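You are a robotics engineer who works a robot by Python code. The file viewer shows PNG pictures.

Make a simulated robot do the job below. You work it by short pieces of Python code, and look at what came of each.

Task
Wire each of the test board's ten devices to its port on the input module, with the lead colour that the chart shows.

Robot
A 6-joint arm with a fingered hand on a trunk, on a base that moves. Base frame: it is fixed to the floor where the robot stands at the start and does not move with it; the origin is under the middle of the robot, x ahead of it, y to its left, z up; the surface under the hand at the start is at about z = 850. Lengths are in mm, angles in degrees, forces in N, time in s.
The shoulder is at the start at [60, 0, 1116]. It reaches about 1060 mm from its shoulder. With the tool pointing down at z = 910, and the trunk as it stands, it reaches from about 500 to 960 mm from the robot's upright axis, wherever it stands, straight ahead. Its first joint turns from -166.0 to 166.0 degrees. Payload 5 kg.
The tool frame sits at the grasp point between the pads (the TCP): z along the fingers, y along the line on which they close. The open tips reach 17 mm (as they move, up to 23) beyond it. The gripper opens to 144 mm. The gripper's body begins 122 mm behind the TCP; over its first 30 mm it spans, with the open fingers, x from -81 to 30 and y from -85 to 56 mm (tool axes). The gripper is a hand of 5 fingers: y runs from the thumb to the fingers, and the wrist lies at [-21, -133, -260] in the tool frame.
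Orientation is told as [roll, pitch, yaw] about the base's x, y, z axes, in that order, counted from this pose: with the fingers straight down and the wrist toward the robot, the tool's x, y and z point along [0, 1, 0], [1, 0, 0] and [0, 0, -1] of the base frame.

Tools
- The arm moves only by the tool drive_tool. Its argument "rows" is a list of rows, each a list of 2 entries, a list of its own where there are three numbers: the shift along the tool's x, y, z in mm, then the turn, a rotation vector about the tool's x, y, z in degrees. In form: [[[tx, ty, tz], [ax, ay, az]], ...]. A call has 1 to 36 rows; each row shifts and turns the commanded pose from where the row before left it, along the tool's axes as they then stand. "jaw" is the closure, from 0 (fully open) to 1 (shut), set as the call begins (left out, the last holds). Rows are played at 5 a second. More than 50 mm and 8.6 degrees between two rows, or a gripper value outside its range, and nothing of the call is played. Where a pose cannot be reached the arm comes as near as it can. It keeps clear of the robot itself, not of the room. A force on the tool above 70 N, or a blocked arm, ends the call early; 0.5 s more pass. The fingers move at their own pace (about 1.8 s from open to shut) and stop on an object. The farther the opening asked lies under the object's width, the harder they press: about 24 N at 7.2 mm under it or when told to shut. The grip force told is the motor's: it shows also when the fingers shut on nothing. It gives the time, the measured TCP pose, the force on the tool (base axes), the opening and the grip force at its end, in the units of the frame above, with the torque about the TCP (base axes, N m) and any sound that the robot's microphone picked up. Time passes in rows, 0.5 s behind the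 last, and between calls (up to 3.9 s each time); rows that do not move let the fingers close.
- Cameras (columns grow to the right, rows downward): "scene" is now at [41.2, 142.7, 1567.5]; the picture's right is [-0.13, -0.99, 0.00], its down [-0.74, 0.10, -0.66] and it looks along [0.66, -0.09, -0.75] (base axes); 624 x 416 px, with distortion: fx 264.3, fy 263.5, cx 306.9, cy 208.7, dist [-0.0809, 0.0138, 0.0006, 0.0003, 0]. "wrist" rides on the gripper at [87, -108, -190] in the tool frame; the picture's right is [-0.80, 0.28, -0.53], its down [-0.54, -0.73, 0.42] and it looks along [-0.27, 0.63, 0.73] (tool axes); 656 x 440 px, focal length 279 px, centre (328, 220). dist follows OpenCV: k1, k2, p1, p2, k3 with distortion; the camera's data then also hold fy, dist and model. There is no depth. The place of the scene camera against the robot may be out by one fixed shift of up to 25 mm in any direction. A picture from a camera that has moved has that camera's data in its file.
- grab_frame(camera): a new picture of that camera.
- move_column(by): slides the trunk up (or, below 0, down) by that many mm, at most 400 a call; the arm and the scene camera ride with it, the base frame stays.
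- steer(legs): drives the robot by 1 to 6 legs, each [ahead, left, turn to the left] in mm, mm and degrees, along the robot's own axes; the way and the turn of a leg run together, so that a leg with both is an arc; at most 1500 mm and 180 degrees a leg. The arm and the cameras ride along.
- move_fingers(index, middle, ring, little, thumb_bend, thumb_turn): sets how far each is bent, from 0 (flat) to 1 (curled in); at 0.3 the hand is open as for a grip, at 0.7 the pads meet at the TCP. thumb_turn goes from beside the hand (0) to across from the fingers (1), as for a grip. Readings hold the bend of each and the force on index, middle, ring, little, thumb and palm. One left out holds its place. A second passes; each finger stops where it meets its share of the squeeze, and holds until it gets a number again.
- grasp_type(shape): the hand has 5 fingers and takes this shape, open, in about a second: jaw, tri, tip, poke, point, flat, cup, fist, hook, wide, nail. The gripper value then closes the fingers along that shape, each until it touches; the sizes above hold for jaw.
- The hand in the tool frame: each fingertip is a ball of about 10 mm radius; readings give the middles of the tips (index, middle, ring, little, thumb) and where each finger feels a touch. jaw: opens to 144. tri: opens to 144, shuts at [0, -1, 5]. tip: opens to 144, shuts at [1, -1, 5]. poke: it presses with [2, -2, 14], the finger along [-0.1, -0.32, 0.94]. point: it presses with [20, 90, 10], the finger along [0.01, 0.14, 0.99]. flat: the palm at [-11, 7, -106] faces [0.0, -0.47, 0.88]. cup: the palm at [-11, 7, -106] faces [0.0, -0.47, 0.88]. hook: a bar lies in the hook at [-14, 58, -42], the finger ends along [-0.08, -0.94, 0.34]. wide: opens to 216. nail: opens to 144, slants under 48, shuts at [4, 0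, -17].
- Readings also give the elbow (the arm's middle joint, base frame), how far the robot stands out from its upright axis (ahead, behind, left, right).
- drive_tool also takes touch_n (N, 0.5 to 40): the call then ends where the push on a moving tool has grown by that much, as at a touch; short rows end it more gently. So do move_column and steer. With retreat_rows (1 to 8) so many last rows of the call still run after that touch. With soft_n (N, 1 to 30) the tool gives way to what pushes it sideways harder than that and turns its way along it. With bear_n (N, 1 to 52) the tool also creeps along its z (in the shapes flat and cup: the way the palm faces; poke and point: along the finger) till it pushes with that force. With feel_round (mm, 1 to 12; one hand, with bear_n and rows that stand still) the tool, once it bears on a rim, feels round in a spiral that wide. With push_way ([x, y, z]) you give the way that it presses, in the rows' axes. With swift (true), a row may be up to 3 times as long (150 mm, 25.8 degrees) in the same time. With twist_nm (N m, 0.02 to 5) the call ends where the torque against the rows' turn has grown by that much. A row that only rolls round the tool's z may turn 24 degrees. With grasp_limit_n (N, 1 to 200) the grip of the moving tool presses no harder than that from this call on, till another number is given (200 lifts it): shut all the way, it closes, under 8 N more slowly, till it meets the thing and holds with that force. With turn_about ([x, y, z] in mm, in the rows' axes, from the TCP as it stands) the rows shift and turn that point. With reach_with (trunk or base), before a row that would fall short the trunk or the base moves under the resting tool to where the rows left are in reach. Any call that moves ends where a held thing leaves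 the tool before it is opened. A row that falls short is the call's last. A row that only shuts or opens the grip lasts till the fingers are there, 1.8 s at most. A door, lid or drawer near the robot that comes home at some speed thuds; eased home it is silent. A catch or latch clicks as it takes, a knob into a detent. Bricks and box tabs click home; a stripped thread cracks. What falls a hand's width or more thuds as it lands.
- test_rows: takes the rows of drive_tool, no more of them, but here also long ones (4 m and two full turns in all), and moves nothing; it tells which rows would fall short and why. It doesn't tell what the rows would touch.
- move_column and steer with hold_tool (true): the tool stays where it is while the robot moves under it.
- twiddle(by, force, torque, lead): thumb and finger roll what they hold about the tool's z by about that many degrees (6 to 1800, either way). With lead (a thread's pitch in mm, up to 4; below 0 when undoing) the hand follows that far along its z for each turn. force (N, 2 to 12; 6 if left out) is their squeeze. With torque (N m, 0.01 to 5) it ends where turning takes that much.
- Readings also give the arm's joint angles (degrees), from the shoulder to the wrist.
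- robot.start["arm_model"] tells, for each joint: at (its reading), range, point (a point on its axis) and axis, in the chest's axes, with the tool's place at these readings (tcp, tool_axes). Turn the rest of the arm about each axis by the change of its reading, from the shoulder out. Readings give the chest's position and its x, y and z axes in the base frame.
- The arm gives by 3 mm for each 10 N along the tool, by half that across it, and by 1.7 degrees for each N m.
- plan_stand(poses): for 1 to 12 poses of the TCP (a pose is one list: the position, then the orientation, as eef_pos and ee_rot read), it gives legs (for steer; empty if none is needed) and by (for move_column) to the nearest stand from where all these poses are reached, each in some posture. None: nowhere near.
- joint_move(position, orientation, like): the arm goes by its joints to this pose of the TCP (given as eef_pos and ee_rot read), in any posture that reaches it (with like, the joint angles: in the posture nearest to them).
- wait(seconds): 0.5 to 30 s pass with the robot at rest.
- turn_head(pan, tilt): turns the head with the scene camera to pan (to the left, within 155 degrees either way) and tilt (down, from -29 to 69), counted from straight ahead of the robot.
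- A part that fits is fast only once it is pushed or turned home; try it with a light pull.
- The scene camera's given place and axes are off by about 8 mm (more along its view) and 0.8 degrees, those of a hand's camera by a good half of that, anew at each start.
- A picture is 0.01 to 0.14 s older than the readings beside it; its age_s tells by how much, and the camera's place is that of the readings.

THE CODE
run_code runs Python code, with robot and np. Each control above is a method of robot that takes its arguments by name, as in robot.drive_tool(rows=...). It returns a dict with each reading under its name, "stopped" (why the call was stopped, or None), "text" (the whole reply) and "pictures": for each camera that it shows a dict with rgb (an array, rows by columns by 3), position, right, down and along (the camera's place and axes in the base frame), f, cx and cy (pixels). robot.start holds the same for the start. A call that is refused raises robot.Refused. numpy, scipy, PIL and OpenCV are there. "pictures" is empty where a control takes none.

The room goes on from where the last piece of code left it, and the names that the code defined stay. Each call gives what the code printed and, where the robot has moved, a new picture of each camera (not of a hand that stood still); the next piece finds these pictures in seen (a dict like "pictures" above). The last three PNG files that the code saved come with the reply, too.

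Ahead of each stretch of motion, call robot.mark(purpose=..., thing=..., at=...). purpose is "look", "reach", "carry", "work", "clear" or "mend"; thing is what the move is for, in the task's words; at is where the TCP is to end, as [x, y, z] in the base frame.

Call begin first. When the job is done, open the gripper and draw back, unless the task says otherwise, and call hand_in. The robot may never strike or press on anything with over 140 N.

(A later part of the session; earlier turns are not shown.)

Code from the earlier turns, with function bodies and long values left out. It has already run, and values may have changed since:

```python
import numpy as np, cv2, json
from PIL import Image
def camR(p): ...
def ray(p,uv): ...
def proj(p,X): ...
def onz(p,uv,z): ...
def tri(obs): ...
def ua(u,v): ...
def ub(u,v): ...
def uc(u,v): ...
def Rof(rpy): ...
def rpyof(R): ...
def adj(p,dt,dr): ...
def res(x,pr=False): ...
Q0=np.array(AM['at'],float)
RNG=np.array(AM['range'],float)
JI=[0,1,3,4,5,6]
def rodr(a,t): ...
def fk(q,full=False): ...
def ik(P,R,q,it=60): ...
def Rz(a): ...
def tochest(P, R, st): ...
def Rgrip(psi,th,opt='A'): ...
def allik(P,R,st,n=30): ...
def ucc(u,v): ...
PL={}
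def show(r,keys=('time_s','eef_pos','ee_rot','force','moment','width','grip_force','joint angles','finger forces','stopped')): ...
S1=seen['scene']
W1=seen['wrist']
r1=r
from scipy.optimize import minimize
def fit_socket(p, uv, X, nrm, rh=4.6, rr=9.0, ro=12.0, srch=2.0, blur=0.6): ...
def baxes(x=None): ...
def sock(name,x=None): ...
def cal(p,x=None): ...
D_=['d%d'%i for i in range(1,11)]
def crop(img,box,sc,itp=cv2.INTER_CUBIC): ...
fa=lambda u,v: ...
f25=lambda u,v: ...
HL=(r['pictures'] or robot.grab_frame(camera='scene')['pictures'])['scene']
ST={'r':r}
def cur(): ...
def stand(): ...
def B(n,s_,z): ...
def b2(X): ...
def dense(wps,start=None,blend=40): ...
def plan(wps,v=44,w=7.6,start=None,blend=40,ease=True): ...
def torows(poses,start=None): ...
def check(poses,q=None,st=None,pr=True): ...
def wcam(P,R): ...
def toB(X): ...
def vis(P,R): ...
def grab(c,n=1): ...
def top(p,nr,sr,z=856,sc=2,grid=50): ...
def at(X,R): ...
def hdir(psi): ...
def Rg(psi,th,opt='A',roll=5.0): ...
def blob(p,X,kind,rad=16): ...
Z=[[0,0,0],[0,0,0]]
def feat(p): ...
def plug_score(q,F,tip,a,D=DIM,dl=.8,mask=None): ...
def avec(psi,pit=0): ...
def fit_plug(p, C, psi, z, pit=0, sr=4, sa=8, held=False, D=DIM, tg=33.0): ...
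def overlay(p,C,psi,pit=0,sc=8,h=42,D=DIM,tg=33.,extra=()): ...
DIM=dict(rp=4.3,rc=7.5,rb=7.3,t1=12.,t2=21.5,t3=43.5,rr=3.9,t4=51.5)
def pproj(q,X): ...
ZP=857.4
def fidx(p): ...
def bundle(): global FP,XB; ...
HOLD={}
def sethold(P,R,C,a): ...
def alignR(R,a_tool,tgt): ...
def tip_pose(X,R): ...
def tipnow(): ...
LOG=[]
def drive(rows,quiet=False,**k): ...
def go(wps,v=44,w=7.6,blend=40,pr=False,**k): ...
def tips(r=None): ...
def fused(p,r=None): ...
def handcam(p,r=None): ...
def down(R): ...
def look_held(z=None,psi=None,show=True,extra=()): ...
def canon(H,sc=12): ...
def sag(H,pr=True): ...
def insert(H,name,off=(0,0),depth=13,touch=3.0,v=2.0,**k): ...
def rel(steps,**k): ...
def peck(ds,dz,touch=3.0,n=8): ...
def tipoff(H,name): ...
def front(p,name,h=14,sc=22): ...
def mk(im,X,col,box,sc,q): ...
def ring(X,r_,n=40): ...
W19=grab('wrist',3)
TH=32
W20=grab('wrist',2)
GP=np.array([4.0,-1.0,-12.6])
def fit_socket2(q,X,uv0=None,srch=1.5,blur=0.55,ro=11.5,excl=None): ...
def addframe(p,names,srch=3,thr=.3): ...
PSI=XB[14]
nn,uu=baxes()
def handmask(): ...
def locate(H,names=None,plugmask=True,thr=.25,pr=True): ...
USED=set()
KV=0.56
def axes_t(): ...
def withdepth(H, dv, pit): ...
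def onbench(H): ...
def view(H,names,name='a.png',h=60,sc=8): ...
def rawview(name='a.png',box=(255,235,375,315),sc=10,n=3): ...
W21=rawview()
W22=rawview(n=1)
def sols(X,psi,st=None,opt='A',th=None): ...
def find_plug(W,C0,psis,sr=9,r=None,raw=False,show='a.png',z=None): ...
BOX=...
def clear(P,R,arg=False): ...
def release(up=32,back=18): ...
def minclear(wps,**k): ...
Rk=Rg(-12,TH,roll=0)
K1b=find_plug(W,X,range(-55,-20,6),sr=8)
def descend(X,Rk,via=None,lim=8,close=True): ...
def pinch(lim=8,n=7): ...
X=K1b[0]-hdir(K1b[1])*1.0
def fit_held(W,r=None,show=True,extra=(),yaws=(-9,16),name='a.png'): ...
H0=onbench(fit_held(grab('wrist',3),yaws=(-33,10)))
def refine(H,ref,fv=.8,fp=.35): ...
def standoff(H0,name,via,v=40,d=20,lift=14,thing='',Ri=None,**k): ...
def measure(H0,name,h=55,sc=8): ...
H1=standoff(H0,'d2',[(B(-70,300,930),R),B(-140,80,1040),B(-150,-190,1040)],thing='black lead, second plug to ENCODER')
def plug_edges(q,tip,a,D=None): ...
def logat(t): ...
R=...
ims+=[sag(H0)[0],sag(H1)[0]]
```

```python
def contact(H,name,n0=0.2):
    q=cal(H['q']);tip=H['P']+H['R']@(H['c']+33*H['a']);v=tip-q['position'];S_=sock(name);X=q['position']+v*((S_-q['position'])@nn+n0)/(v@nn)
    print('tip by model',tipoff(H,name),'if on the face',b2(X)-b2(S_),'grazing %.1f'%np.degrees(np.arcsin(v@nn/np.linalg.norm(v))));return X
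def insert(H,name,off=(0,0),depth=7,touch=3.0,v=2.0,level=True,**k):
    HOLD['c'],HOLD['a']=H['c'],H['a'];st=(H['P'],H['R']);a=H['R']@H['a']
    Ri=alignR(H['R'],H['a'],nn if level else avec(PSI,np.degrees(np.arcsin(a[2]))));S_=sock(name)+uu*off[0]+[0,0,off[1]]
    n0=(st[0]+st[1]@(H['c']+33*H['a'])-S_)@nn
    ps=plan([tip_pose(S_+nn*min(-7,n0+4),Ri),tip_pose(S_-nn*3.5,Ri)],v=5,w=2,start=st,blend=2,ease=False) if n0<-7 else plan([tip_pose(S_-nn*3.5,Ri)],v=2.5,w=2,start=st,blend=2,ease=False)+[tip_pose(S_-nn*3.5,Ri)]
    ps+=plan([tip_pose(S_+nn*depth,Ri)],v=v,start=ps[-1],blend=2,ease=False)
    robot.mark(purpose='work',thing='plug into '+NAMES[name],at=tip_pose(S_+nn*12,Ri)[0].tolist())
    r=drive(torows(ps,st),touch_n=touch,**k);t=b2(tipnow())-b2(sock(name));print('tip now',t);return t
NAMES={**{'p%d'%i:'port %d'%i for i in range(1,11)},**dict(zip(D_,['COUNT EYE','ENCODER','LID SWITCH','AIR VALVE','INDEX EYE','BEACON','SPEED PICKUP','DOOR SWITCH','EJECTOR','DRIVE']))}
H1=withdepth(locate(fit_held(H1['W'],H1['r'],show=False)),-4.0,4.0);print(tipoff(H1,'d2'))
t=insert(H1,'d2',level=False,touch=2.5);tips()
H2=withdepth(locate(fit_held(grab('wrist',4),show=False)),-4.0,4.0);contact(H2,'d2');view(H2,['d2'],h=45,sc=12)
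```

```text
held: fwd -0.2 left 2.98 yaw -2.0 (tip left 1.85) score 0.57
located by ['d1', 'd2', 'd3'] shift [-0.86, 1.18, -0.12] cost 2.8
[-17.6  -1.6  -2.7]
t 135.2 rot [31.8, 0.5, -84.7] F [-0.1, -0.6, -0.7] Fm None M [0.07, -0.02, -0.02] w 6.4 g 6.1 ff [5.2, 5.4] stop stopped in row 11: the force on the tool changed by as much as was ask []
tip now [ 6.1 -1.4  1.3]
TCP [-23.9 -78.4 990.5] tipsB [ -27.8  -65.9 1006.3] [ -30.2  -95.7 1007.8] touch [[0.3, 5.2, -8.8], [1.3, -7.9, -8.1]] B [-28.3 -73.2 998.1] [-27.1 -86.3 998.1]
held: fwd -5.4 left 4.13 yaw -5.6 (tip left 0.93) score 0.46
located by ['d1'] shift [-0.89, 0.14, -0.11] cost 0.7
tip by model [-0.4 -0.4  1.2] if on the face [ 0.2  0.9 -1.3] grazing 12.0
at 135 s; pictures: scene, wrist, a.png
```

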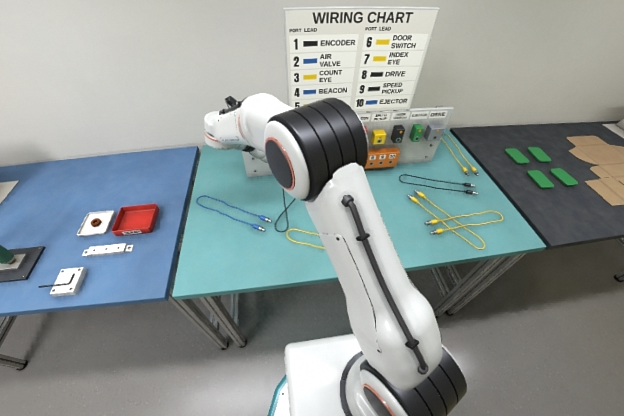

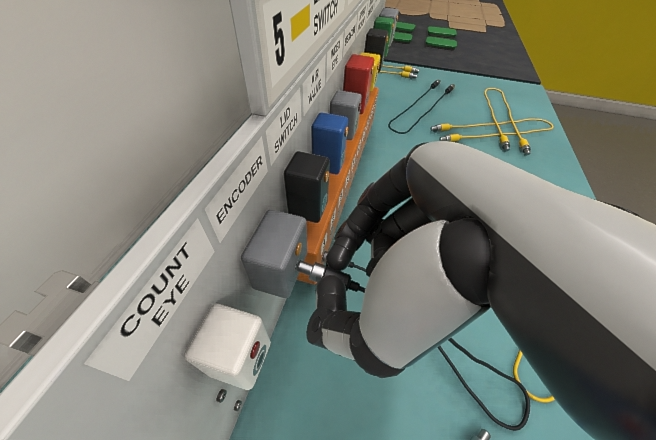

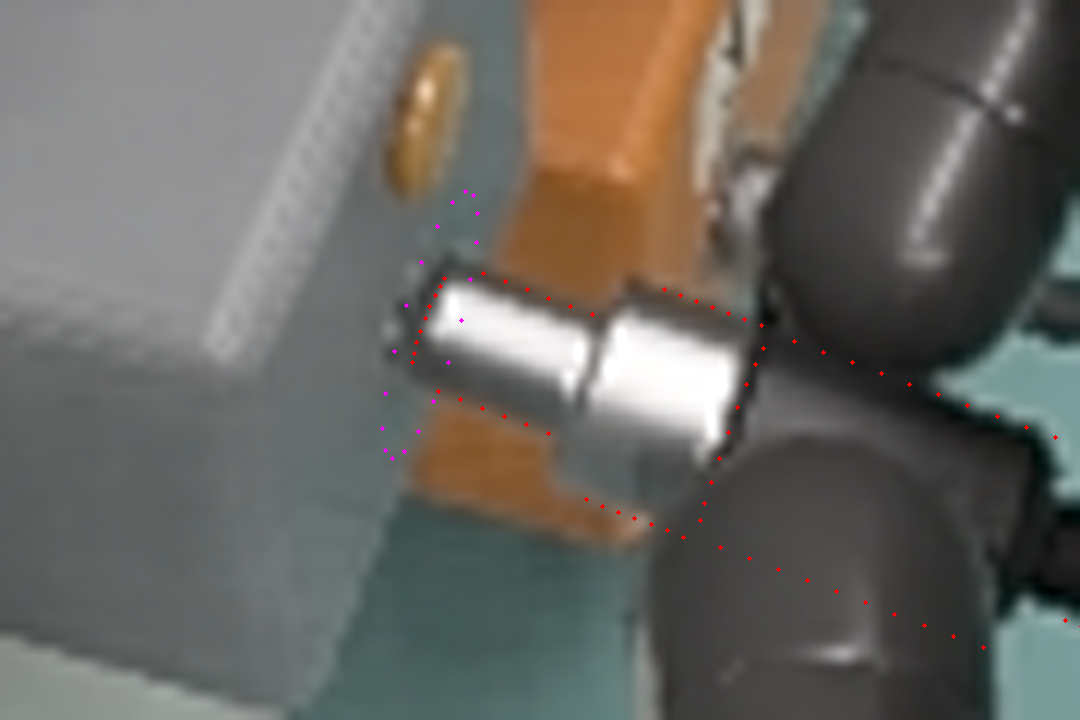

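```python
P,R=cur();Rk=Rg(PSI+5,26,roll=0);X=B(-85,-85,864)
robot.mark(purpose='mend',thing='black lead, second plug',at=at(X,Rk)[0].tolist())
wps=[(P-nn*35,R),at(X+[0,0,60],Rk),at(X+[0,0,2],Rk)];print(minclear(wps))
r=go(wps,v=30,blend=20);tips()
r=drive([Z,Z,Z],jaw=0.81);W=grab('wrist',3)
C,ps_=find_plug(W,X-nn*5,range(-25,50,7),sr=10)
```

```text
42.1
t 137.7 rot [25.8, 0.0, -79.6] F [0.2, 0.0, -0.2] Fm None M [0.02, -0.01, 0.01] w 5.5 g 4.0 ff [3.2, 3.5] stop  []
TCP [-82.1 -85.4 852.4] tipsB [-84.2 -73.6 867.5] [ -87.8 -102.6  869.5] touch [[0.4, 5.3, -8.5], [1.1, -8.8, -9.3]] B [-85.  -79.8 860.2] [-86.  -93.9 861.3]
t 139.8 rot [25.8, 0.0, -79.6] F [-0.4, -0.4, -0.1] Fm [-0.04, -0.11, -0.06] M [-0.02, 0.01, -0.01] w 27.5 g 0.0 ff [0.1, 0.0] stop  []
plug [-82.7 -90.6 857.4] psi 45.1 score 0.39
at 141 s; pictures: scene, wrist, a.png
```

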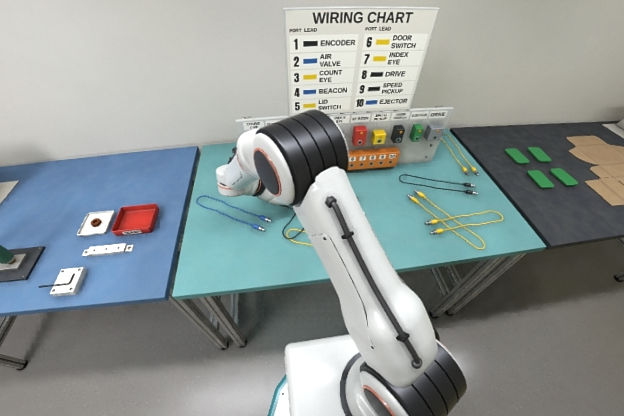

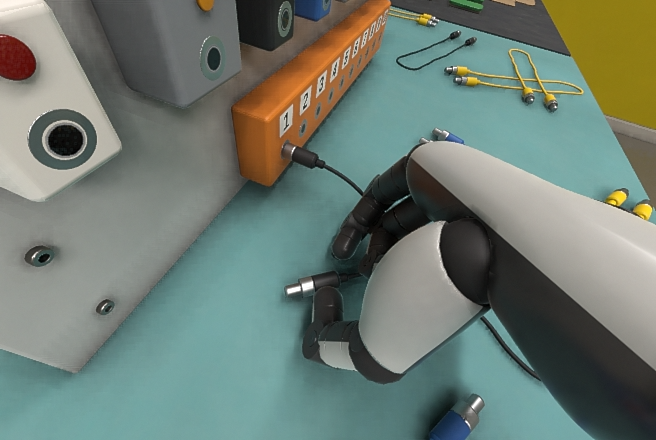

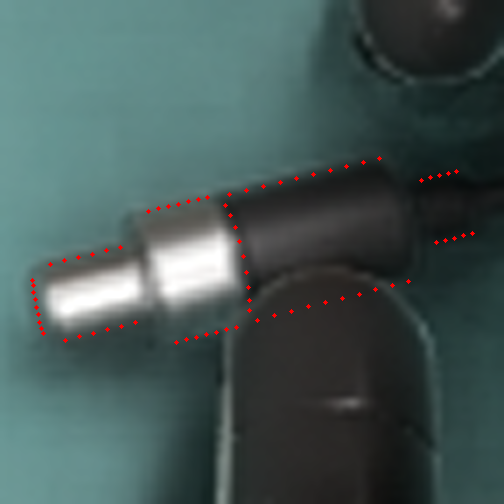

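```python
TH=25;GP=np.array([3.8,-1.0,-13.0])
W=grab('wrist',2);C,ps_=find_plug(W,C,range(30,75,6),sr=6)
print(ST['r']['joint angles']);ps=plan([at(C,Rg(ps_-2,TH,roll=0))]);o=check(ps);ps=plan([at(C,Rg(ps_+12,TH,roll=0))]);o=check(ps)
```

```text
plug [-82.7 -90.5 857.4] psi 44.9 score 0.42
[-28.4, 43.1, 0.0, 93.1, -75.0, 64.4, 144.4]
n 6 end q [-22.0, 36.0, 108.0, -95.0, 34.0, 151.0] max err 0.0 min sv 0.19 max dq 6.3 qmin [-28.0, 36.0, 95.0, -95.0, 34.0, 145.0] qmax [-22.0, 42.0, 108.0, -76.0, 61.0, 151.0]
n 8 end q [-17.0, 34.0, 112.0, -114.0, 22.0, 161.0] max err 0.0001 min sv 0.13 max dq 8.7 qmin [-28.0, 34.0, 95.0, -114.0, 22.0, 145.0] qmax [-17.0, 42.0, 112.0, -76.0, 61.0, 161.0]
at 141 s; pictures: a.png
```

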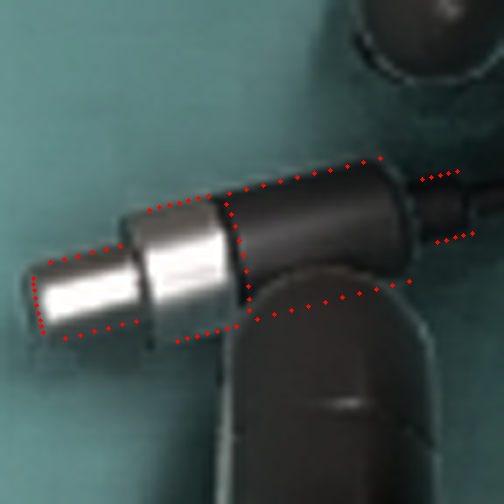

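```python
Rk=Rg(ps_-1,TH,roll=0)
robot.mark(purpose='reach',thing='black lead, second plug',at=at(C,Rk)[0].tolist())
r=go([at(C+[0,0,6],Rk)],blend=4);tips()
W=grab('wrist',2);C,ps_=find_plug(W,C,range(35,75,6),sr=6);P,R=cur();print(R.T@(C-P))
```

```text
t 142.3 rot [25.3, -0.3, -46.3] F [0.8, 0.2, 0.0] Fm None M [-0.04, 0.01, 0.04] w 27.5 g 0.1 ff [0.1, 0.0] stop  []
TCP [-80.8 -90.1 850.5] tipsB [-68.8 -68.9 866.3] [ -99.9 -107.8  867.6] touch [] B
plug [-80.9 -90.5 857.4] psi 44.7 score 0.48
[ 3.1 -0.4 -6.2]
at 142 s; pictures: scene, wrist, a.png
```

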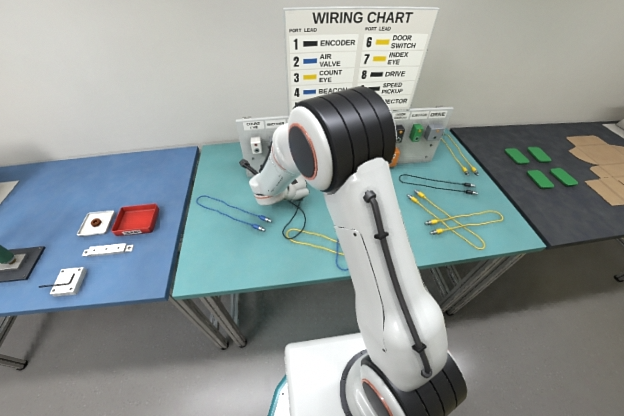

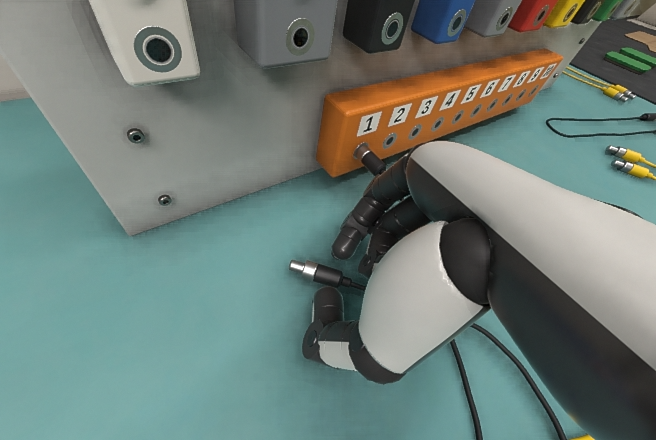

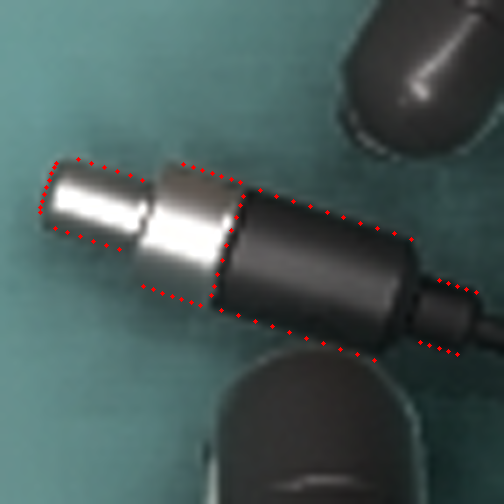

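```python
def touchdown(X,Rk=None):
    P,R=cur();Rk=R if Rk is None else Rk;T=at(X,Rk)[0];T[2]=P[2]
    r=go([(T+[0,0,-1.5],Rk),(T+[0,0,min(-4,841-P[2])],Rk)],v=2.5,touch_n=2.5,blend=2);tips()
touchdown(C);pinch(5,6)
H0=onbench(fit_held(grab('wrist',2),name='b.png'))
H1=standoff(H0,'d2',[B(-62,-88,960)],d=24,v=30,thing='black lead, second plug to ENCODER')
```

```text
t 144.0 rot [25.3, -0.4, -46.1] F [-0.4, 0.4, 0.1] Fm None M [-0.01, -0.01, 0.0] w 27.7 g 0.0 ff [0.4, 0.1] stop stopped in row 6: the force on the tool changed by as much as was aske []
TCP [-79.  -91.3 844.3] tipsB [-67.  -70.2 860.2] [ -98.3 -107.9  862.1] touch [[-3.4, 16.4, -7.4]] B [-73.6 -74.6 849.7]
t 146.1 rot [25.3, -0.3, -46.1] F [-0.1, 1.1, 3.7] Fm [-0.44, 0.16, 3.25] M [0.03, 0.01, 0.0] w 8.8 g 5.0 ff [3.8, 5.6] stop  []
TCP [-79.5 -92.1 844.4] tipsB [-73.1 -80.8 861. ] [ -94.2 -103.3  861.4] touch [[3.2, 5.1, -13.0], [0.8, -12.5, -12.5]] B [-78.4 -86.5 857.5] [-90.9 -99.  856. ]
held: fwd 1.1 left 1.67 yaw 4.0 (tip left 3.95) score 0.38
located by ['p2', 'p3', 'p4'] shift [-0.61, 0.23, -0.13] cost 0.6
on bench: dv -0.46 pit -0.31
clearance 43.0
n 9 end q [-27.0, 38.0, 79.0, -71.0, 85.0, 125.0] max err 0.0001 min sv 0.2 max dq 8.9 qmin [-29.0, 33.0, 79.0, -93.0, 34.0, 125.0] qmax [-22.0, 38.0, 109.0, -71.0, 85.0, 149.0]
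t 148.4 rot [24.9, 0.2, -88.4] F [0.4, 0.0, -0.8] Fm None M [-0.02, -0.01, 0.0] w 7.2 g 3.2 ff [3.5, 3.7] stop  []
TCP [-53.9 -74.8 987.9] tipsB [ -56.2  -62.  1003.5] [ -57.3  -93.9 1005.6] touch [[4.2, 4.8, -14.6], [2.9, -8.6, -14.7]] B [ -56.5  -70.1 1002.9] [ -56.9  -83.6 1002.5]
held: fwd 1.1 left 2.01 yaw 4.7 (tip left 4.71) score 0.42
located by ['d1'] shift [-1.01, 0.67, -0.07] cost 1.2
dv -0.91 pit -0.44 tip [-22.9   1.3  -0.6]
at 150 s; pictures: scene, wrist, b.png, a.png
```

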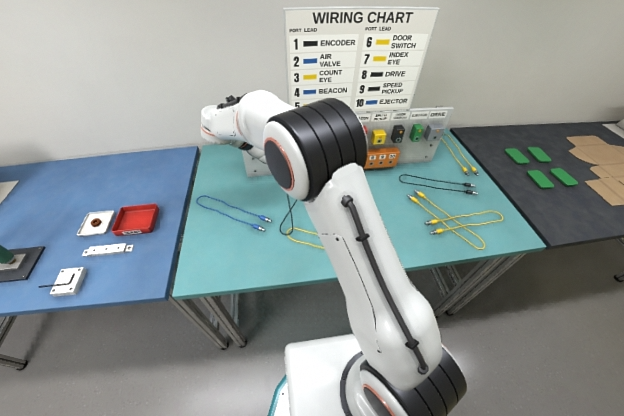

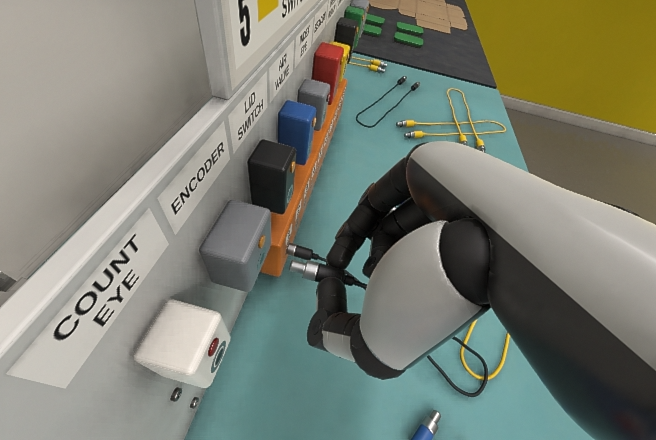

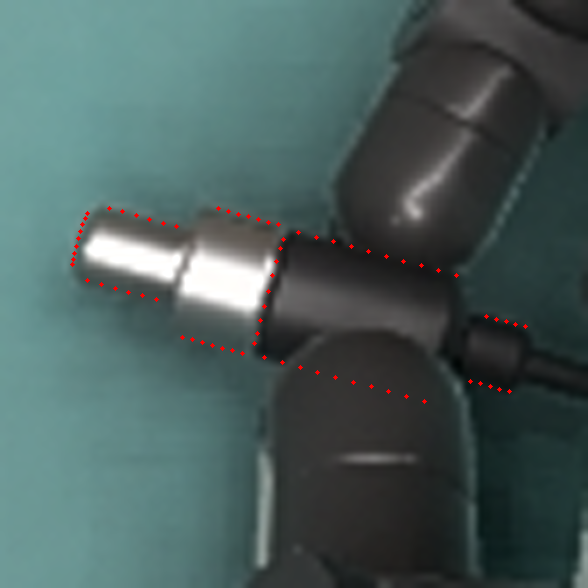

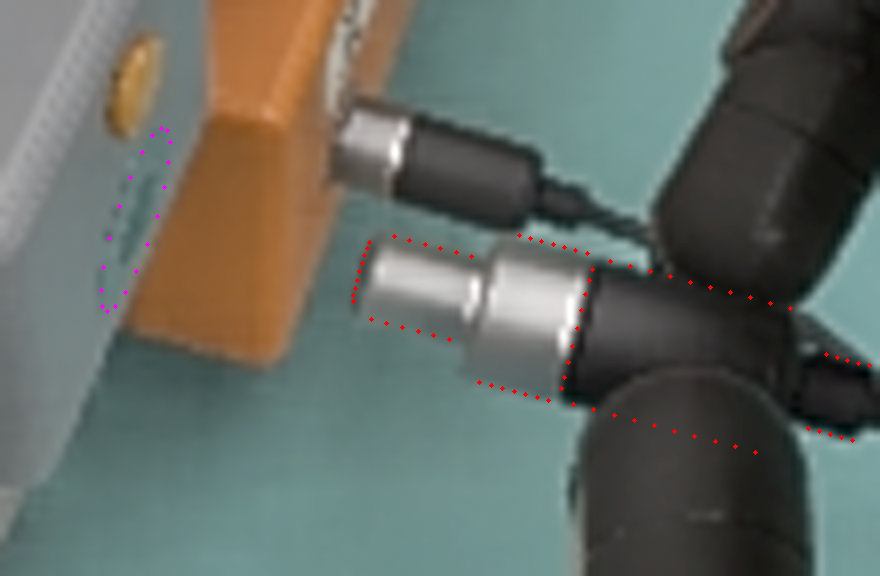

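```python
t=insert(H1,'d2',touch=2.2,depth=6)
def after(H0,name):
    H2=refine(locate(fit_held(grab('wrist',2),show=False)),H0);print('tip',tipoff(H2,name));view(H2,[name],h=45,sc=9);return H2
H2=after(H0,'d2')
```

```text
t 152.3 rot [25.7, 0.1, -89.3] F [-0.9, 0.4, 0.0] Fm None M [0.02, -0.04, 0.0] w 7.9 g 3.1 ff [3.7, 3.4] stop stopped in row 9: the force on the tool changed by as much as was aske []
tip now [ 4.5 -1.7 -0.8]
held: fwd 0.8 left 2.40 yaw 2.4 (tip left 3.76) score 0.40
no sockets
tip [ 4.2 -0.4 -1. ]
at 152 s; pictures: scene, wrist, a.png
```

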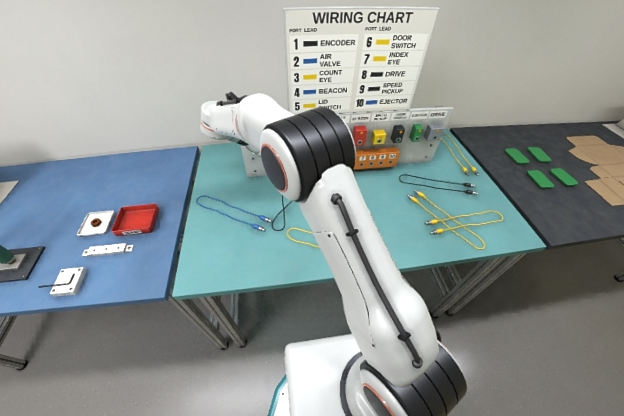

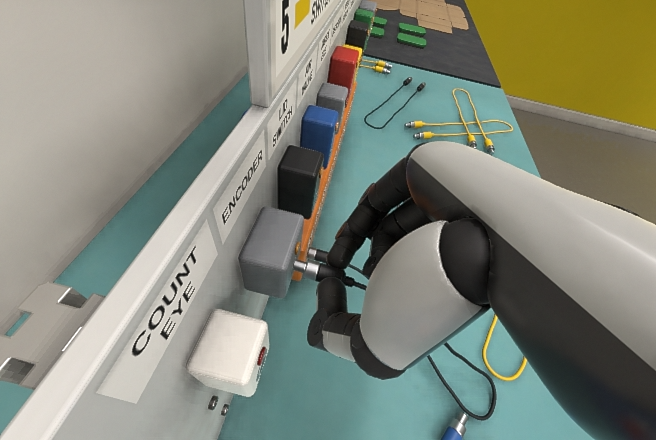

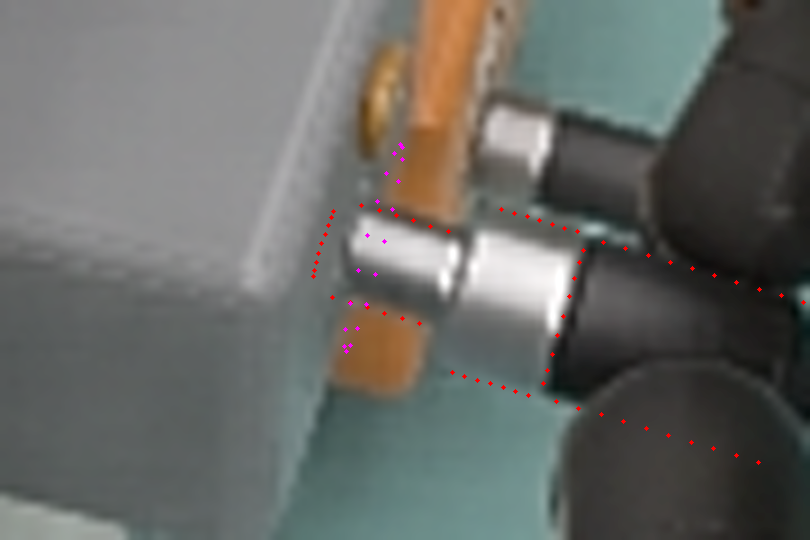

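```python
def bear(n,rows,sg=1,**k): return drive([Z]*rows,bear_n=n,push_way=(cur()[1].T@(nn*sg)).tolist(),**k)
r=bear(4,6,grasp_limit_n=24,jaw=1.0);print(b2(tipnow())-b2(sock('d2')));tips()
if r['finger forces'][0]>12:
    r=bear(16,6);print(b2(tipnow())-b2(sock('d2')));tips()
W=rawview(n=1,sc=7)
```

```text
t 153.8 rot [25.5, 0.0, -89.5] F [-3.1, -2.5, -1.0] Fm [-2.74, -1.11, -0.38] M [0.05, -0.03, -0.07] w 5.7 g 23.4 ff [20.5, 18.1] stop  []
[ 5.6  0.8 -1. ]
TCP [-26.7 -75.7 986.7] tipsB [ -27.6  -63.5 1005. ] [ -30.1  -91.8 1004.4] touch [[7.7, 4.6, -12.0], [6.8, -7.4, -12.3]] B [ -25.3  -70.9 1000.8] [ -25.2  -83.  1000.7]
t 155.3 rot [25.7, 0.0, -89.6] F [-14.4, -4.1, 0.0] Fm [-9.58, -4.03, -0.4] M [0.05, -0.13, -0.09] w 5.7 g 24.3 ff [23.3, 20.6] stop  []
[ 8.8  0.1 -0.7]
TCP [-23.4 -76.5 986.9] tipsB [ -22.9  -64.6 1004.9] [ -27.7  -93.1 1003.9] touch [[9.3, 4.7, -10.8], [5.0, -8.6, -13.4]] B [ -20.1  -71.5 1000.7] [ -24.   -85.2 1001.1]
at 155 s; pictures: scene, wrist, a.png
```

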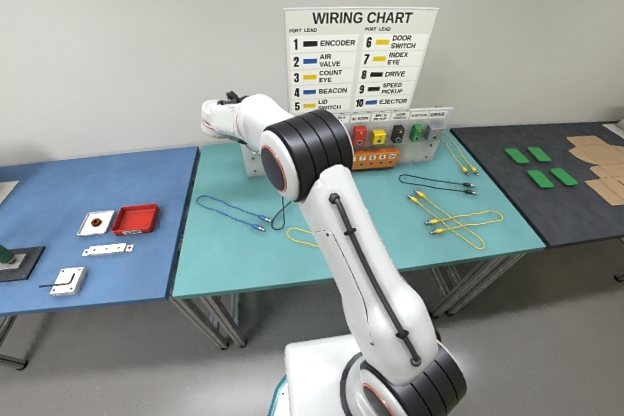

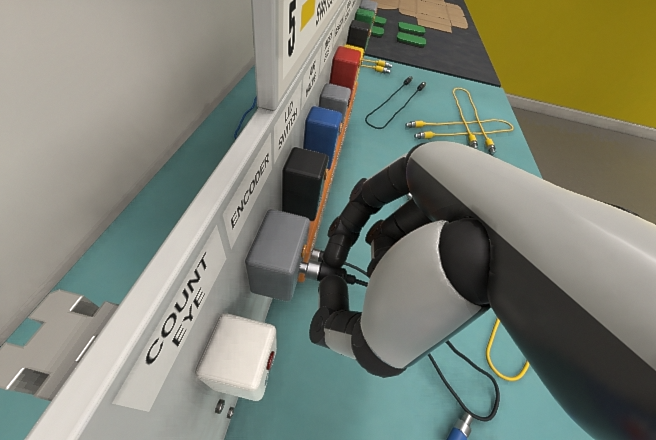

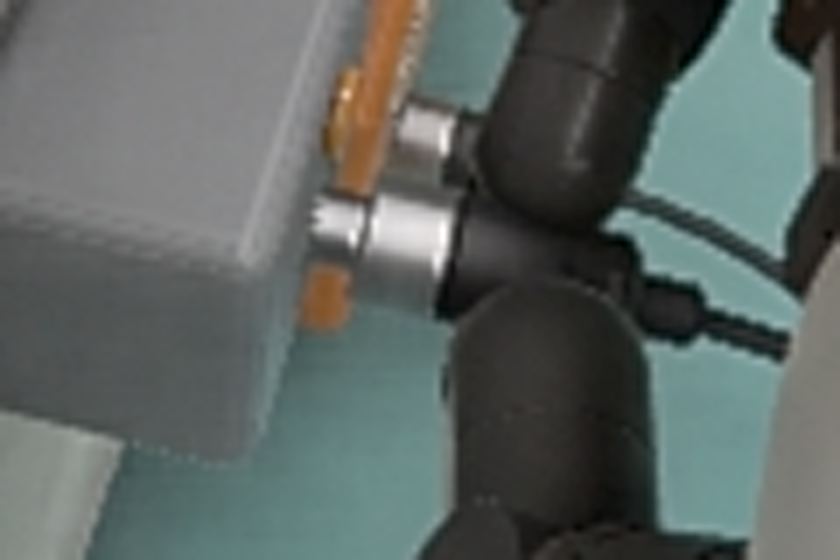

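```python
def seat_fit(W,name,show=True,r=None):
    # plug with its pin in the socket: depth and the angle it shows, hand pose free by a small shift
    q,P,R=handcam(W,r);qc=cal(q);F=feat(q);S_=sock(name)
    def pose(x): a=hdir(PSI+x[1]);return S_+uu*x[2]+a*x[0],a
    def f(x):
        t,a=pose(x);return -plug_score(qc,F,t,a,mask=lambda P_,K:np.where(K==1,.4,1.)*((P_-S_)@nn<-.5))
    cand=sorted([(f([i,j,k]),i,j,k) for i in np.arange(1,14,1.) for j in np.arange(-12,13,3.) for k in np.arange(-2,2.1,1.)])[:5]
    o=min([minimize(f,c[1:],method='Nelder-Mead',options=dict(xatol=.02,fatol=1e-6,initial_simplex=np.array(c[1:])+np.array([[0,0,0],[1,0,0],[0,2,0],[0,0,.5]]))) for c in cand],key=lambda o:o.fun)
    t,a=pose(o.x);print('seat: depth %.1f nose-left %.1f shift %.1f score %.2f'%(*o.x,-o.fun))
    if show: Image.fromarray(overlay(q,t-33*a,PSI+o.x[1],h=40,sc=8,extra=[S_])).save('a.png')
    return o.x
seat_fit(W21,'p1',False,logat(114.6));seat_fit(W22,'p1',False,logat(115.6));seat_fit(H2['W'],'d2',False,H2['r']);x=seat_fit(grab('wrist',2),'d2')
```

```text
seat: depth 12.8 nose-left 0.1 shift -0.7 score 0.29
seat: depth 12.1 nose-left -2.6 shift -1.2 score 0.29
seat: depth 4.2 nose-left -2.9 shift -1.1 score 0.37
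seat: depth 7.9 nose-left 0.3 shift -0.1 score 0.31
at 155 s; pictures: a.png
```

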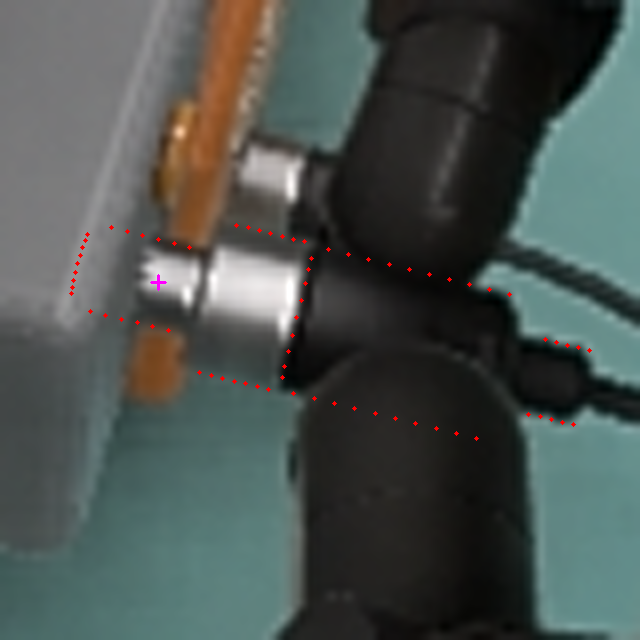

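```python
P,R=cur()
r=drive([[(R.T@(uu*.7)).tolist(),[0,0,0]]]+[Z]*4,bear_n=20,push_way=(R.T@nn).tolist());print(b2(tipnow())-b2(sock('d2')));tips()
x=seat_fit(grab('wrist',1),'d2')
```

```text
t 156.8 rot [25.8, 0.1, -89.5] F [-13.1, -1.5, 1.2] Fm [-12.62, -2.87, 0.44] M [0.04, -0.17, -0.03] w 5.9 g 23.6 ff [22.8, 21.9] stop  [('heard', 'snap')]
[15.3 -1.3 -0.1]
TCP [-16.9 -77.8 987.4] tipsB [ -17.8  -65.6 1005.6] [ -20.5  -94.7 1005.3] touch [[8.0, 5.0, -11.7], [5.1, -7.9, -12.8]] B [ -15.2  -72.6 1001.4] [ -17.2  -85.7 1001.2]
seat: depth 13.2 nose-left -0.6 shift -0.8 score 0.29
at 157 s; pictures: scene, wrist, a.png
```

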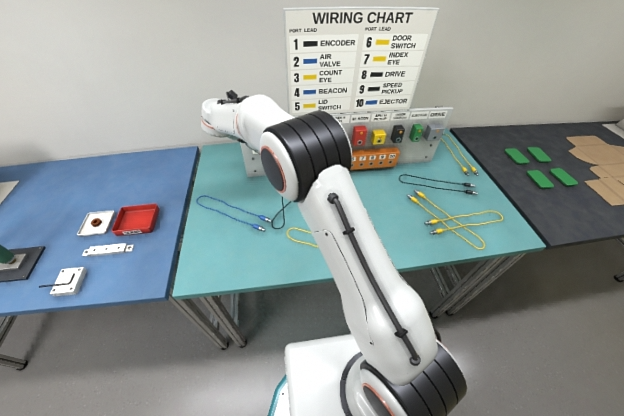

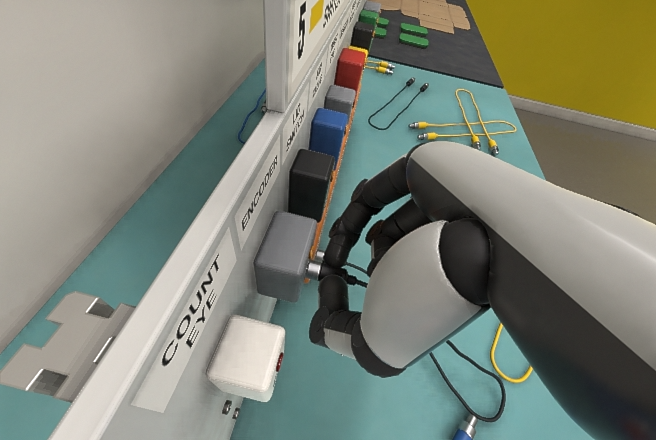

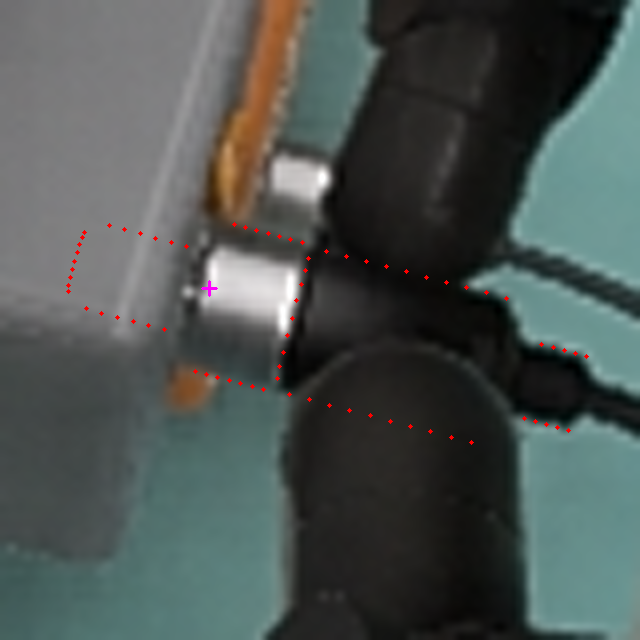

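```python
def pulltest():
    P,R=cur();r=bear(2.5,4,-1);print('moved',b2(cur()[0])-b2(P));return r
pulltest();x=seat_fit(grab('wrist',1),'d2',show=False);USED.add('d2')
def armclear(q,st):
    p,r_,pts,axs=fk(q,True);M=Rz(st[2]);W=lambda x:M@x+np.array([st[0],st[1],st[3]]);E,A,B5,B6=W(pts[2]),W(pts[3]),W(pts[4]),W(pts[5])
    S=[(A+(B5-A)*t,55) for t in(0,.3,.6,.85,1)]+[(B6,52),((B5+B6)/2,55),(E,85)];X=toB(np.array([a for a,_ in S]));rad=np.array([b for _,b in S])
    return min((np.linalg.norm(np.maximum(0,np.maximum(np.array(a)-X,X-np.array(b))),axis=1)-rad).min() for a,b in BOX+[((-440,-3000,800),(290,3000,852))])
RNG0=RNG.copy()
def solve(X,psi,st,th=None,seed=(-80,80,150),wide=True):
    global RNG
    P,R=at(X,Rg(psi,th or TH,roll=0));p,r_=tochest(P,R,st);q=Q0.copy();q[0]=-np.degrees(np.arctan2(p[1],p[0]));q[1]=45;q[3]=85;q[4:]=seed
    if wide: RNG=RNG0.copy();RNG[6]=[-400,400]
    q,e,sv=ik(p,r_,q,40);RNG=RNG0.copy();return q,e,sv,clear(P,R)
for nm in('B1b','Y1a'):
    X,psi=PL[nm];out=[]
    for x in range(-300,161,60):
        for y in range(100,1001,100):
            for z in(916,1016,1116,1176):
                st=(x,y,np.degrees(np.arctan2(X[1]-y,X[0]+150-x))*.5,z);q_,e,sv,c=solve(X,psi+1,st,seed=(-80,110,160))
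                if e<1e-3: out.append((round(q_[6]),x,y,z,np.round(q_[JI]).astype(int).tolist(),round(float(sv),2),round(c),round(armclear(q_,st))))
    out.sort();print(nm,len(out))
    for o in out[:7]+[o for o in out if o[3]==1116][:5]: print('  ',o)
```

```text
t 157.8 rot [25.6, -0.1, -89.1] F [4.7, 1.5, -1.5] Fm [-0.5, 0.73, -1.01] M [-0.05, 0.16, 0.06] w 5.9 g 23.6 ff [20.3, 21.5] stop  []
moved [-3.1  0.2 -1.7]
seat: depth 12.6 nose-left -1.6 shift -1.3 score 0.31
B1b 91
   (109, 60, 1000, 1016, [14, 71, 27, -95, 156, 109], 0.05, 9, 8)
   (113, 60, 900, 916, [11, 51, 49, -94, 160, 113], 0.09, 9, 8)
   (115, 0, 900, 1116, [10, 85, 16, -93, 160, 115], 0.01, 9, 8)
   (115, 120, 1000, 916, [16, 51, 50, -89, 148, 115], 0.13, 9, 8)
   (126, 60, 1000, 1116, [14, 78, 28, -80, 140, 126], 0.07, 9, 8)
   (127, 60, 1000, 1176, [14, 87, 20, -79, 139, 127], 0.04, 9, 8)
   (131, 60, 800, 916, [7, 43, 63, -80, 151, 131], 0.15, 9, 8)
   (115, 0, 900, 1116, [10, 85, 16, -93, 160, 115], 0.01, 9, 8)
   (126, 60, 1000, 1116, [14, 78, 28, -80, 140, 126], 0.07, 9, 8)
   (138, -60, 600, 1116, [-2, 79, 27, -77, 162, 138], 0.04, 9, 8)
   (144, 120, 1000, 1116, [16, 63, 57, -66, 118, 144], 0.2, 9, 8)
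   (147, 0, 800, 1116, [6, 69, 46, -65, 134, 147], 0.14, 9, 8)
Y1a 130
   (96, -60, 600, 916, [11, 60, 33, -104, 162, 96], 0.05, 131, 117)
   (99, 0, 700, 916, [16, 61, 33, -96, 149, 99], 0.08, 131, 117)
   (110, 60, 800, 1016, [21, 70, 29, -84, 129, 110], 0.08, 131, 117)
   (110, 120, 800, 916, [22, 52, 47, -83, 126, 110], 0.16, 131, 117)
   (113, -120, 500, 1016, [7, 69, 31, -92, 156, 113], 0.06, 131, 117)
   (118, 60, 700, 916, [17, 47, 57, -81, 129, 118], 0.19, 131, 117)
   (119, -60, 500, 916, [7, 48, 55, -86, 148, 119], 0.14, 131, 117)
   (121, 60, 800, 1116, [21, 77, 30, -77, 119, 121], 0.09, 131, 117)
   (130, -120, 500, 1116, [7, 76, 32, -77, 139, 130], 0.08, 131, 117)
   (131, 0, 700, 1116, [16, 71, 43, -73, 119, 131], 0.15, 131, 117)
   (133, 120, 800, 1116, [22, 65, 54, -71, 104, 133], 0.21, 131, 117)
   (135, -60, 600, 1116, [11, 70, 43, -72, 125, 135], 0.14, 131, 117)
at 158 s; pictures: scene, wrist
```

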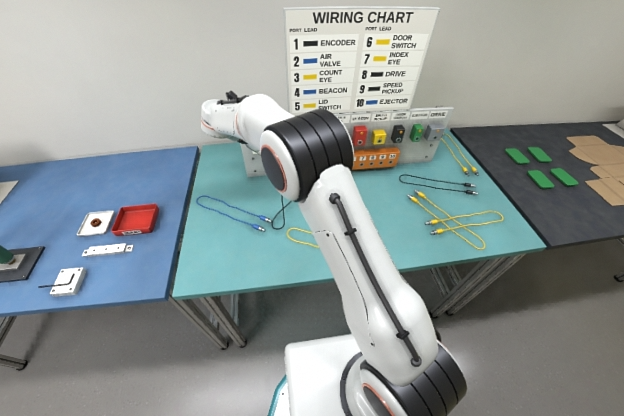

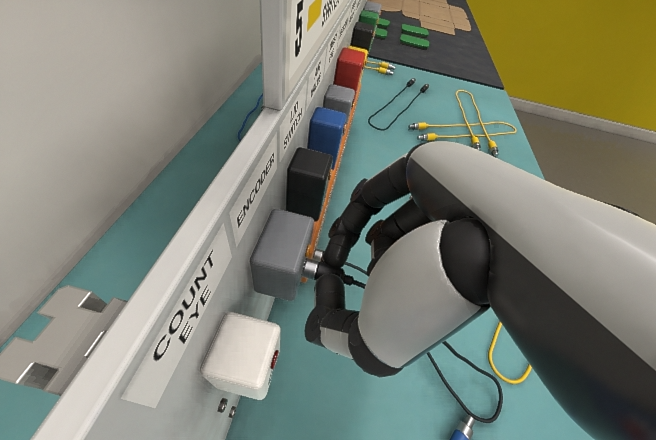

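```python
HLc=cal(HL)
print('machine corners',[onz(HLc,(u/2,v/2),0) for u,v in((421,640),(360,830),(520,455))],'table leg',onz(cal(S1),f25(560,872),0),onz(cal(S1),f25(606,865),0))
S4=grab('scene',3)
for k in('B1a','B1b'): PL[k]=find_plug(W1,PL[k][0],[-117],sr=8,r=r1,show=None)
for k in('Y1a','Y1b','B2a','B2b'): PL[k]=find_plug(W1,PL[k][0],[PL[k][1]],sr=8,r=r1,show=None)
tasks=[('B1b',PL['B1b'][0],PL['B1b'][1]+4,22),('B1b+',PL['B1b'][0]+hdir(PL['B1b'][1]-90)*25,PL['B1b'][1]+4,22),('Y1b',PL['Y1b'][0]+hdir(PL['Y1b'][1]-90)*25,PL['Y1b'][1],22),('Y1a',PL['Y1a'][0],PL['Y1a'][1],22),('p2',sock('p2')-nn*20,PSI-4,22),('p3',sock('p3')-nn*20,PSI-4,22),('p4',sock('p4')-nn*20,PSI-4,22),('d1',sock('d1')-nn*20,PSI-4,22)]
for st in[(x,y,0,z) for x in(-20,30) for y in(550,650,750) for z in(1116,)]:
    print(st,[(t[0],(np.round(o[0][[3,5,6]]).astype(int).tolist() if o[1]<1e-3 else None)) for t in tasks for o in [solve(t[1],t[2],st,th=t[3],seed=(-75,100,150))]])
st=(30,700,0,1116)
for t in tasks[:2]:
    o=solve(t[1],t[2],st,th=t[3],seed=(-75,100,150));print(t[0],o[0][JI],o[1:],armclear(o[0],st))
```

```text
machine corners [array([-853.3, 1295.3,    0. ]), array([-767.6,  760.6,    0. ]), array([-832. , 2273.1,    0. ])] table leg [410.2 807.3   0. ] [422.7 707.8   0. ]
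plug [-188.  -153.9  857.4] psi -117.6 score 0.67
plug [-223.1 -176.9  857.4] psi -118.0 score 0.64
plug [-351.2  178.   857.4] psi -106.0 score 1.07
plug [-389.8  161.2  857.4] psi -105.1 score 1.08
plug [-154.3  143.5  857.4] psi -14.0 score 0.76
plug [-168.4  183.1  857.4] psi -14.5 score 0.75
(-20, 550, 0, 1116) [('B1b', [53, 132, 165]), ('B1b+', [62, 125, 170]), ('Y1b', [83, 101, 154]), ('Y1a', [63, 114, 145]), ('p2', [73, 49, 112]), ('p3', [70, 47, 108]), ('p4', [66, 46, 104]), ('d1', [76, 69, 110])]
(-20, 650, 0, 1116) [('B1b', [52, 133, 157]), ('B1b+', [61, 126, 163]), ('Y1b', [67, 106, 143]), ('Y1a', [40, 124, 129]), ('p2', [67, 45, 103]), ('p3', [61, 44, 97]), ('p4', [54, 45, 90]), ('d1', [78, 61, 107])]
(-20, 750, 0, 1116) [('B1b', [43, 138, 146]), ('B1b+', [54, 129, 153]), ('Y1b', [41, 117, 126]), ('Y1a', None), ('p2', [54, 44, 88]), ('p3', [44, 46, 80]), ('p4', [28, 51, 69]), ('d1', [76, 54, 101])]
(30, 550, 0, 1116) [('B1b', [71, 119, 173]), ('B1b+', [77, 114, 177]), ('Y1b', [93, 94, 157]), ('Y1a', [76, 105, 151]), ('p2', [87, 45, 120]), ('p3', [84, 42, 117]), ('p4', [80, 41, 113]), ('d1', [89, 65, 116])]
(30, 650, 0, 1116) [('B1b', [70, 119, 166]), ('B1b+', [76, 114, 170]), ('Y1b', [79, 98, 147]), ('Y1a', [59, 111, 138]), ('p2', [81, 39, 112]), ('p3', [76, 38, 106]), ('p4', [70, 37, 100]), ('d1', [91, 57, 112])]
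(30, 750, 0, 1116) [('B1b', [63, 122, 157]), ('B1b+', [71, 116, 161]), ('Y1b', [58, 106, 134]), ('Y1a', None), ('p2', [70, 36, 98]), ('p3', [63, 37, 90]), ('p4', [54, 39, 81]), ('d1', [88, 50, 106])]
B1b [ 11.   57.1  67.1 -49.9 120.  161.9] (np.float64(1.5253241669889027e-06), np.float64(0.24253831704195666), np.float64(8.89675725712916)) 8.520056145271091
B1b+ [ 10.3  53.3  74.4 -46.7 115.  165.7] (np.float64(8.179834038428146e-07), np.float64(0.27480407695779324), np.float64(33.06751957033758)) 32.677850812418654
at 158 s; pictures: none, as the robot has not moved
```

```python
TH=22;GP=np.array([3.6,-1.0,-13.3])
w0=release()
wps=w0+[at(B(-200,-130,1060),Rg(-25,TH,roll=0))];print(minclear(wps))
robot.mark(purpose='reach',thing='blue lead, first plug',at=at(PL['B1b'][0],Rg(-114,TH,roll=0))[0].tolist())
r=go(wps,blend=20,pr=True)
r=robot.steer(legs=[[5,445,0]],hold_tool=True);ST['r']=r;show(r,('time_s','eef_pos','ee_rot','joint angles','robot x, y, heading','stopped'))
```

```text
19.4
n 6 end q [-36.0, 34.0, 77.0, -73.0, 122.0, 126.0] max err 0.0 min sv 0.27 max dq 8.1 qmin [-36.0, 34.0, 71.0, -73.0, 89.0, 120.0] qmax [-26.0, 41.0, 77.0, -72.0, 122.0, 126.0]
t 161.6 rot [22.1, -0.2, -115.1] F [0.3, 0.2, -0.7] Fm None M [-0.04, 0.0, -0.05] w 27.8 g 0.1 ff [0.0, 0.1] stop  []
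{'time_s': 171.0, 'eef_pos': [618.8, 478.2, 1049.0], 'ee_rot': [21.6, -0.1, -114.7], 'joint angles': [8.3, 15.0, 0.0, 103.9, -69.2, 78.5, 119.0], 'robot x, y, heading': [0.3, 666.7, 5.5], 'stopped': None}
at 171 s; pictures: scene, wrist
```

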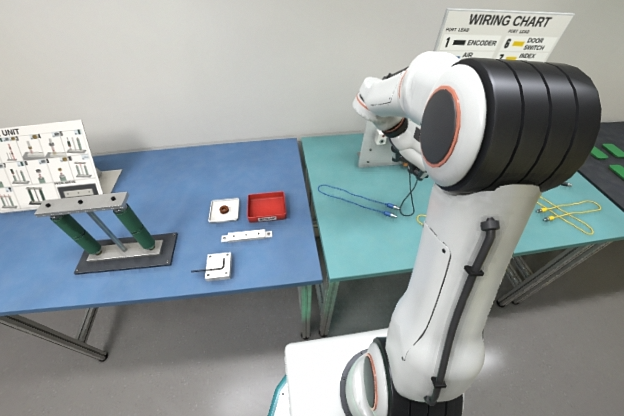

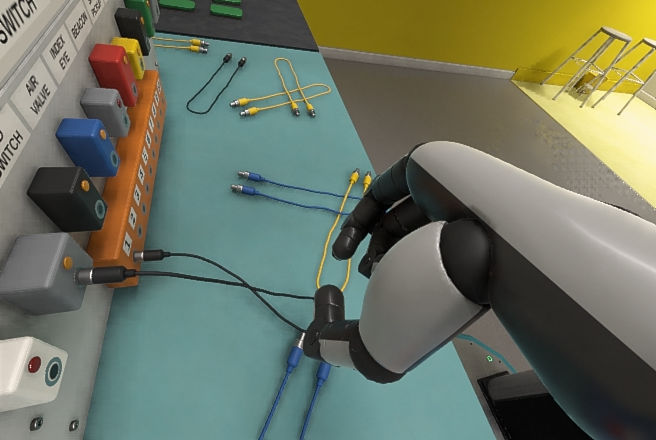

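```python
W=grab('wrist',2);q,P,R=handcam(W);H=locate(dict(q=q,P=P,R=R),plugmask=False)
addframe(W,['d1','d3','d4','d5','p3','p4']);
for k in('B1a','B1b'): PL[k]=find_plug(H['q'],PL[k][0],[-117],sr=8,raw=True,show=None)
Sx=grab('scene',3)
Image.fromarray(np.hstack([top(H['q'],(-400,0),(-300,250),sc=1.5,z=853),top(Sx,(-400,0),(-420,60),sc=1.5,z=853)])).save('a.png')
```

```text
no sockets
d1 [-5.2  1.4] 0.13 | d3 [-3.4 -0.4] 0.22 | d4 [-2.6 -0.8] 0.18 | d5 [-2.2 -0.7] 0.13 | p3 [-1.8 -0.4] 0.09 | p4 [-1.8 -0.5] 0.14 | 
plug [-187.5 -153.7  857.4] psi -116.3 score 0.71
plug [-221.7 -178.7  857.4] psi -118.7 score 0.50
at 171 s; pictures: a.png
```

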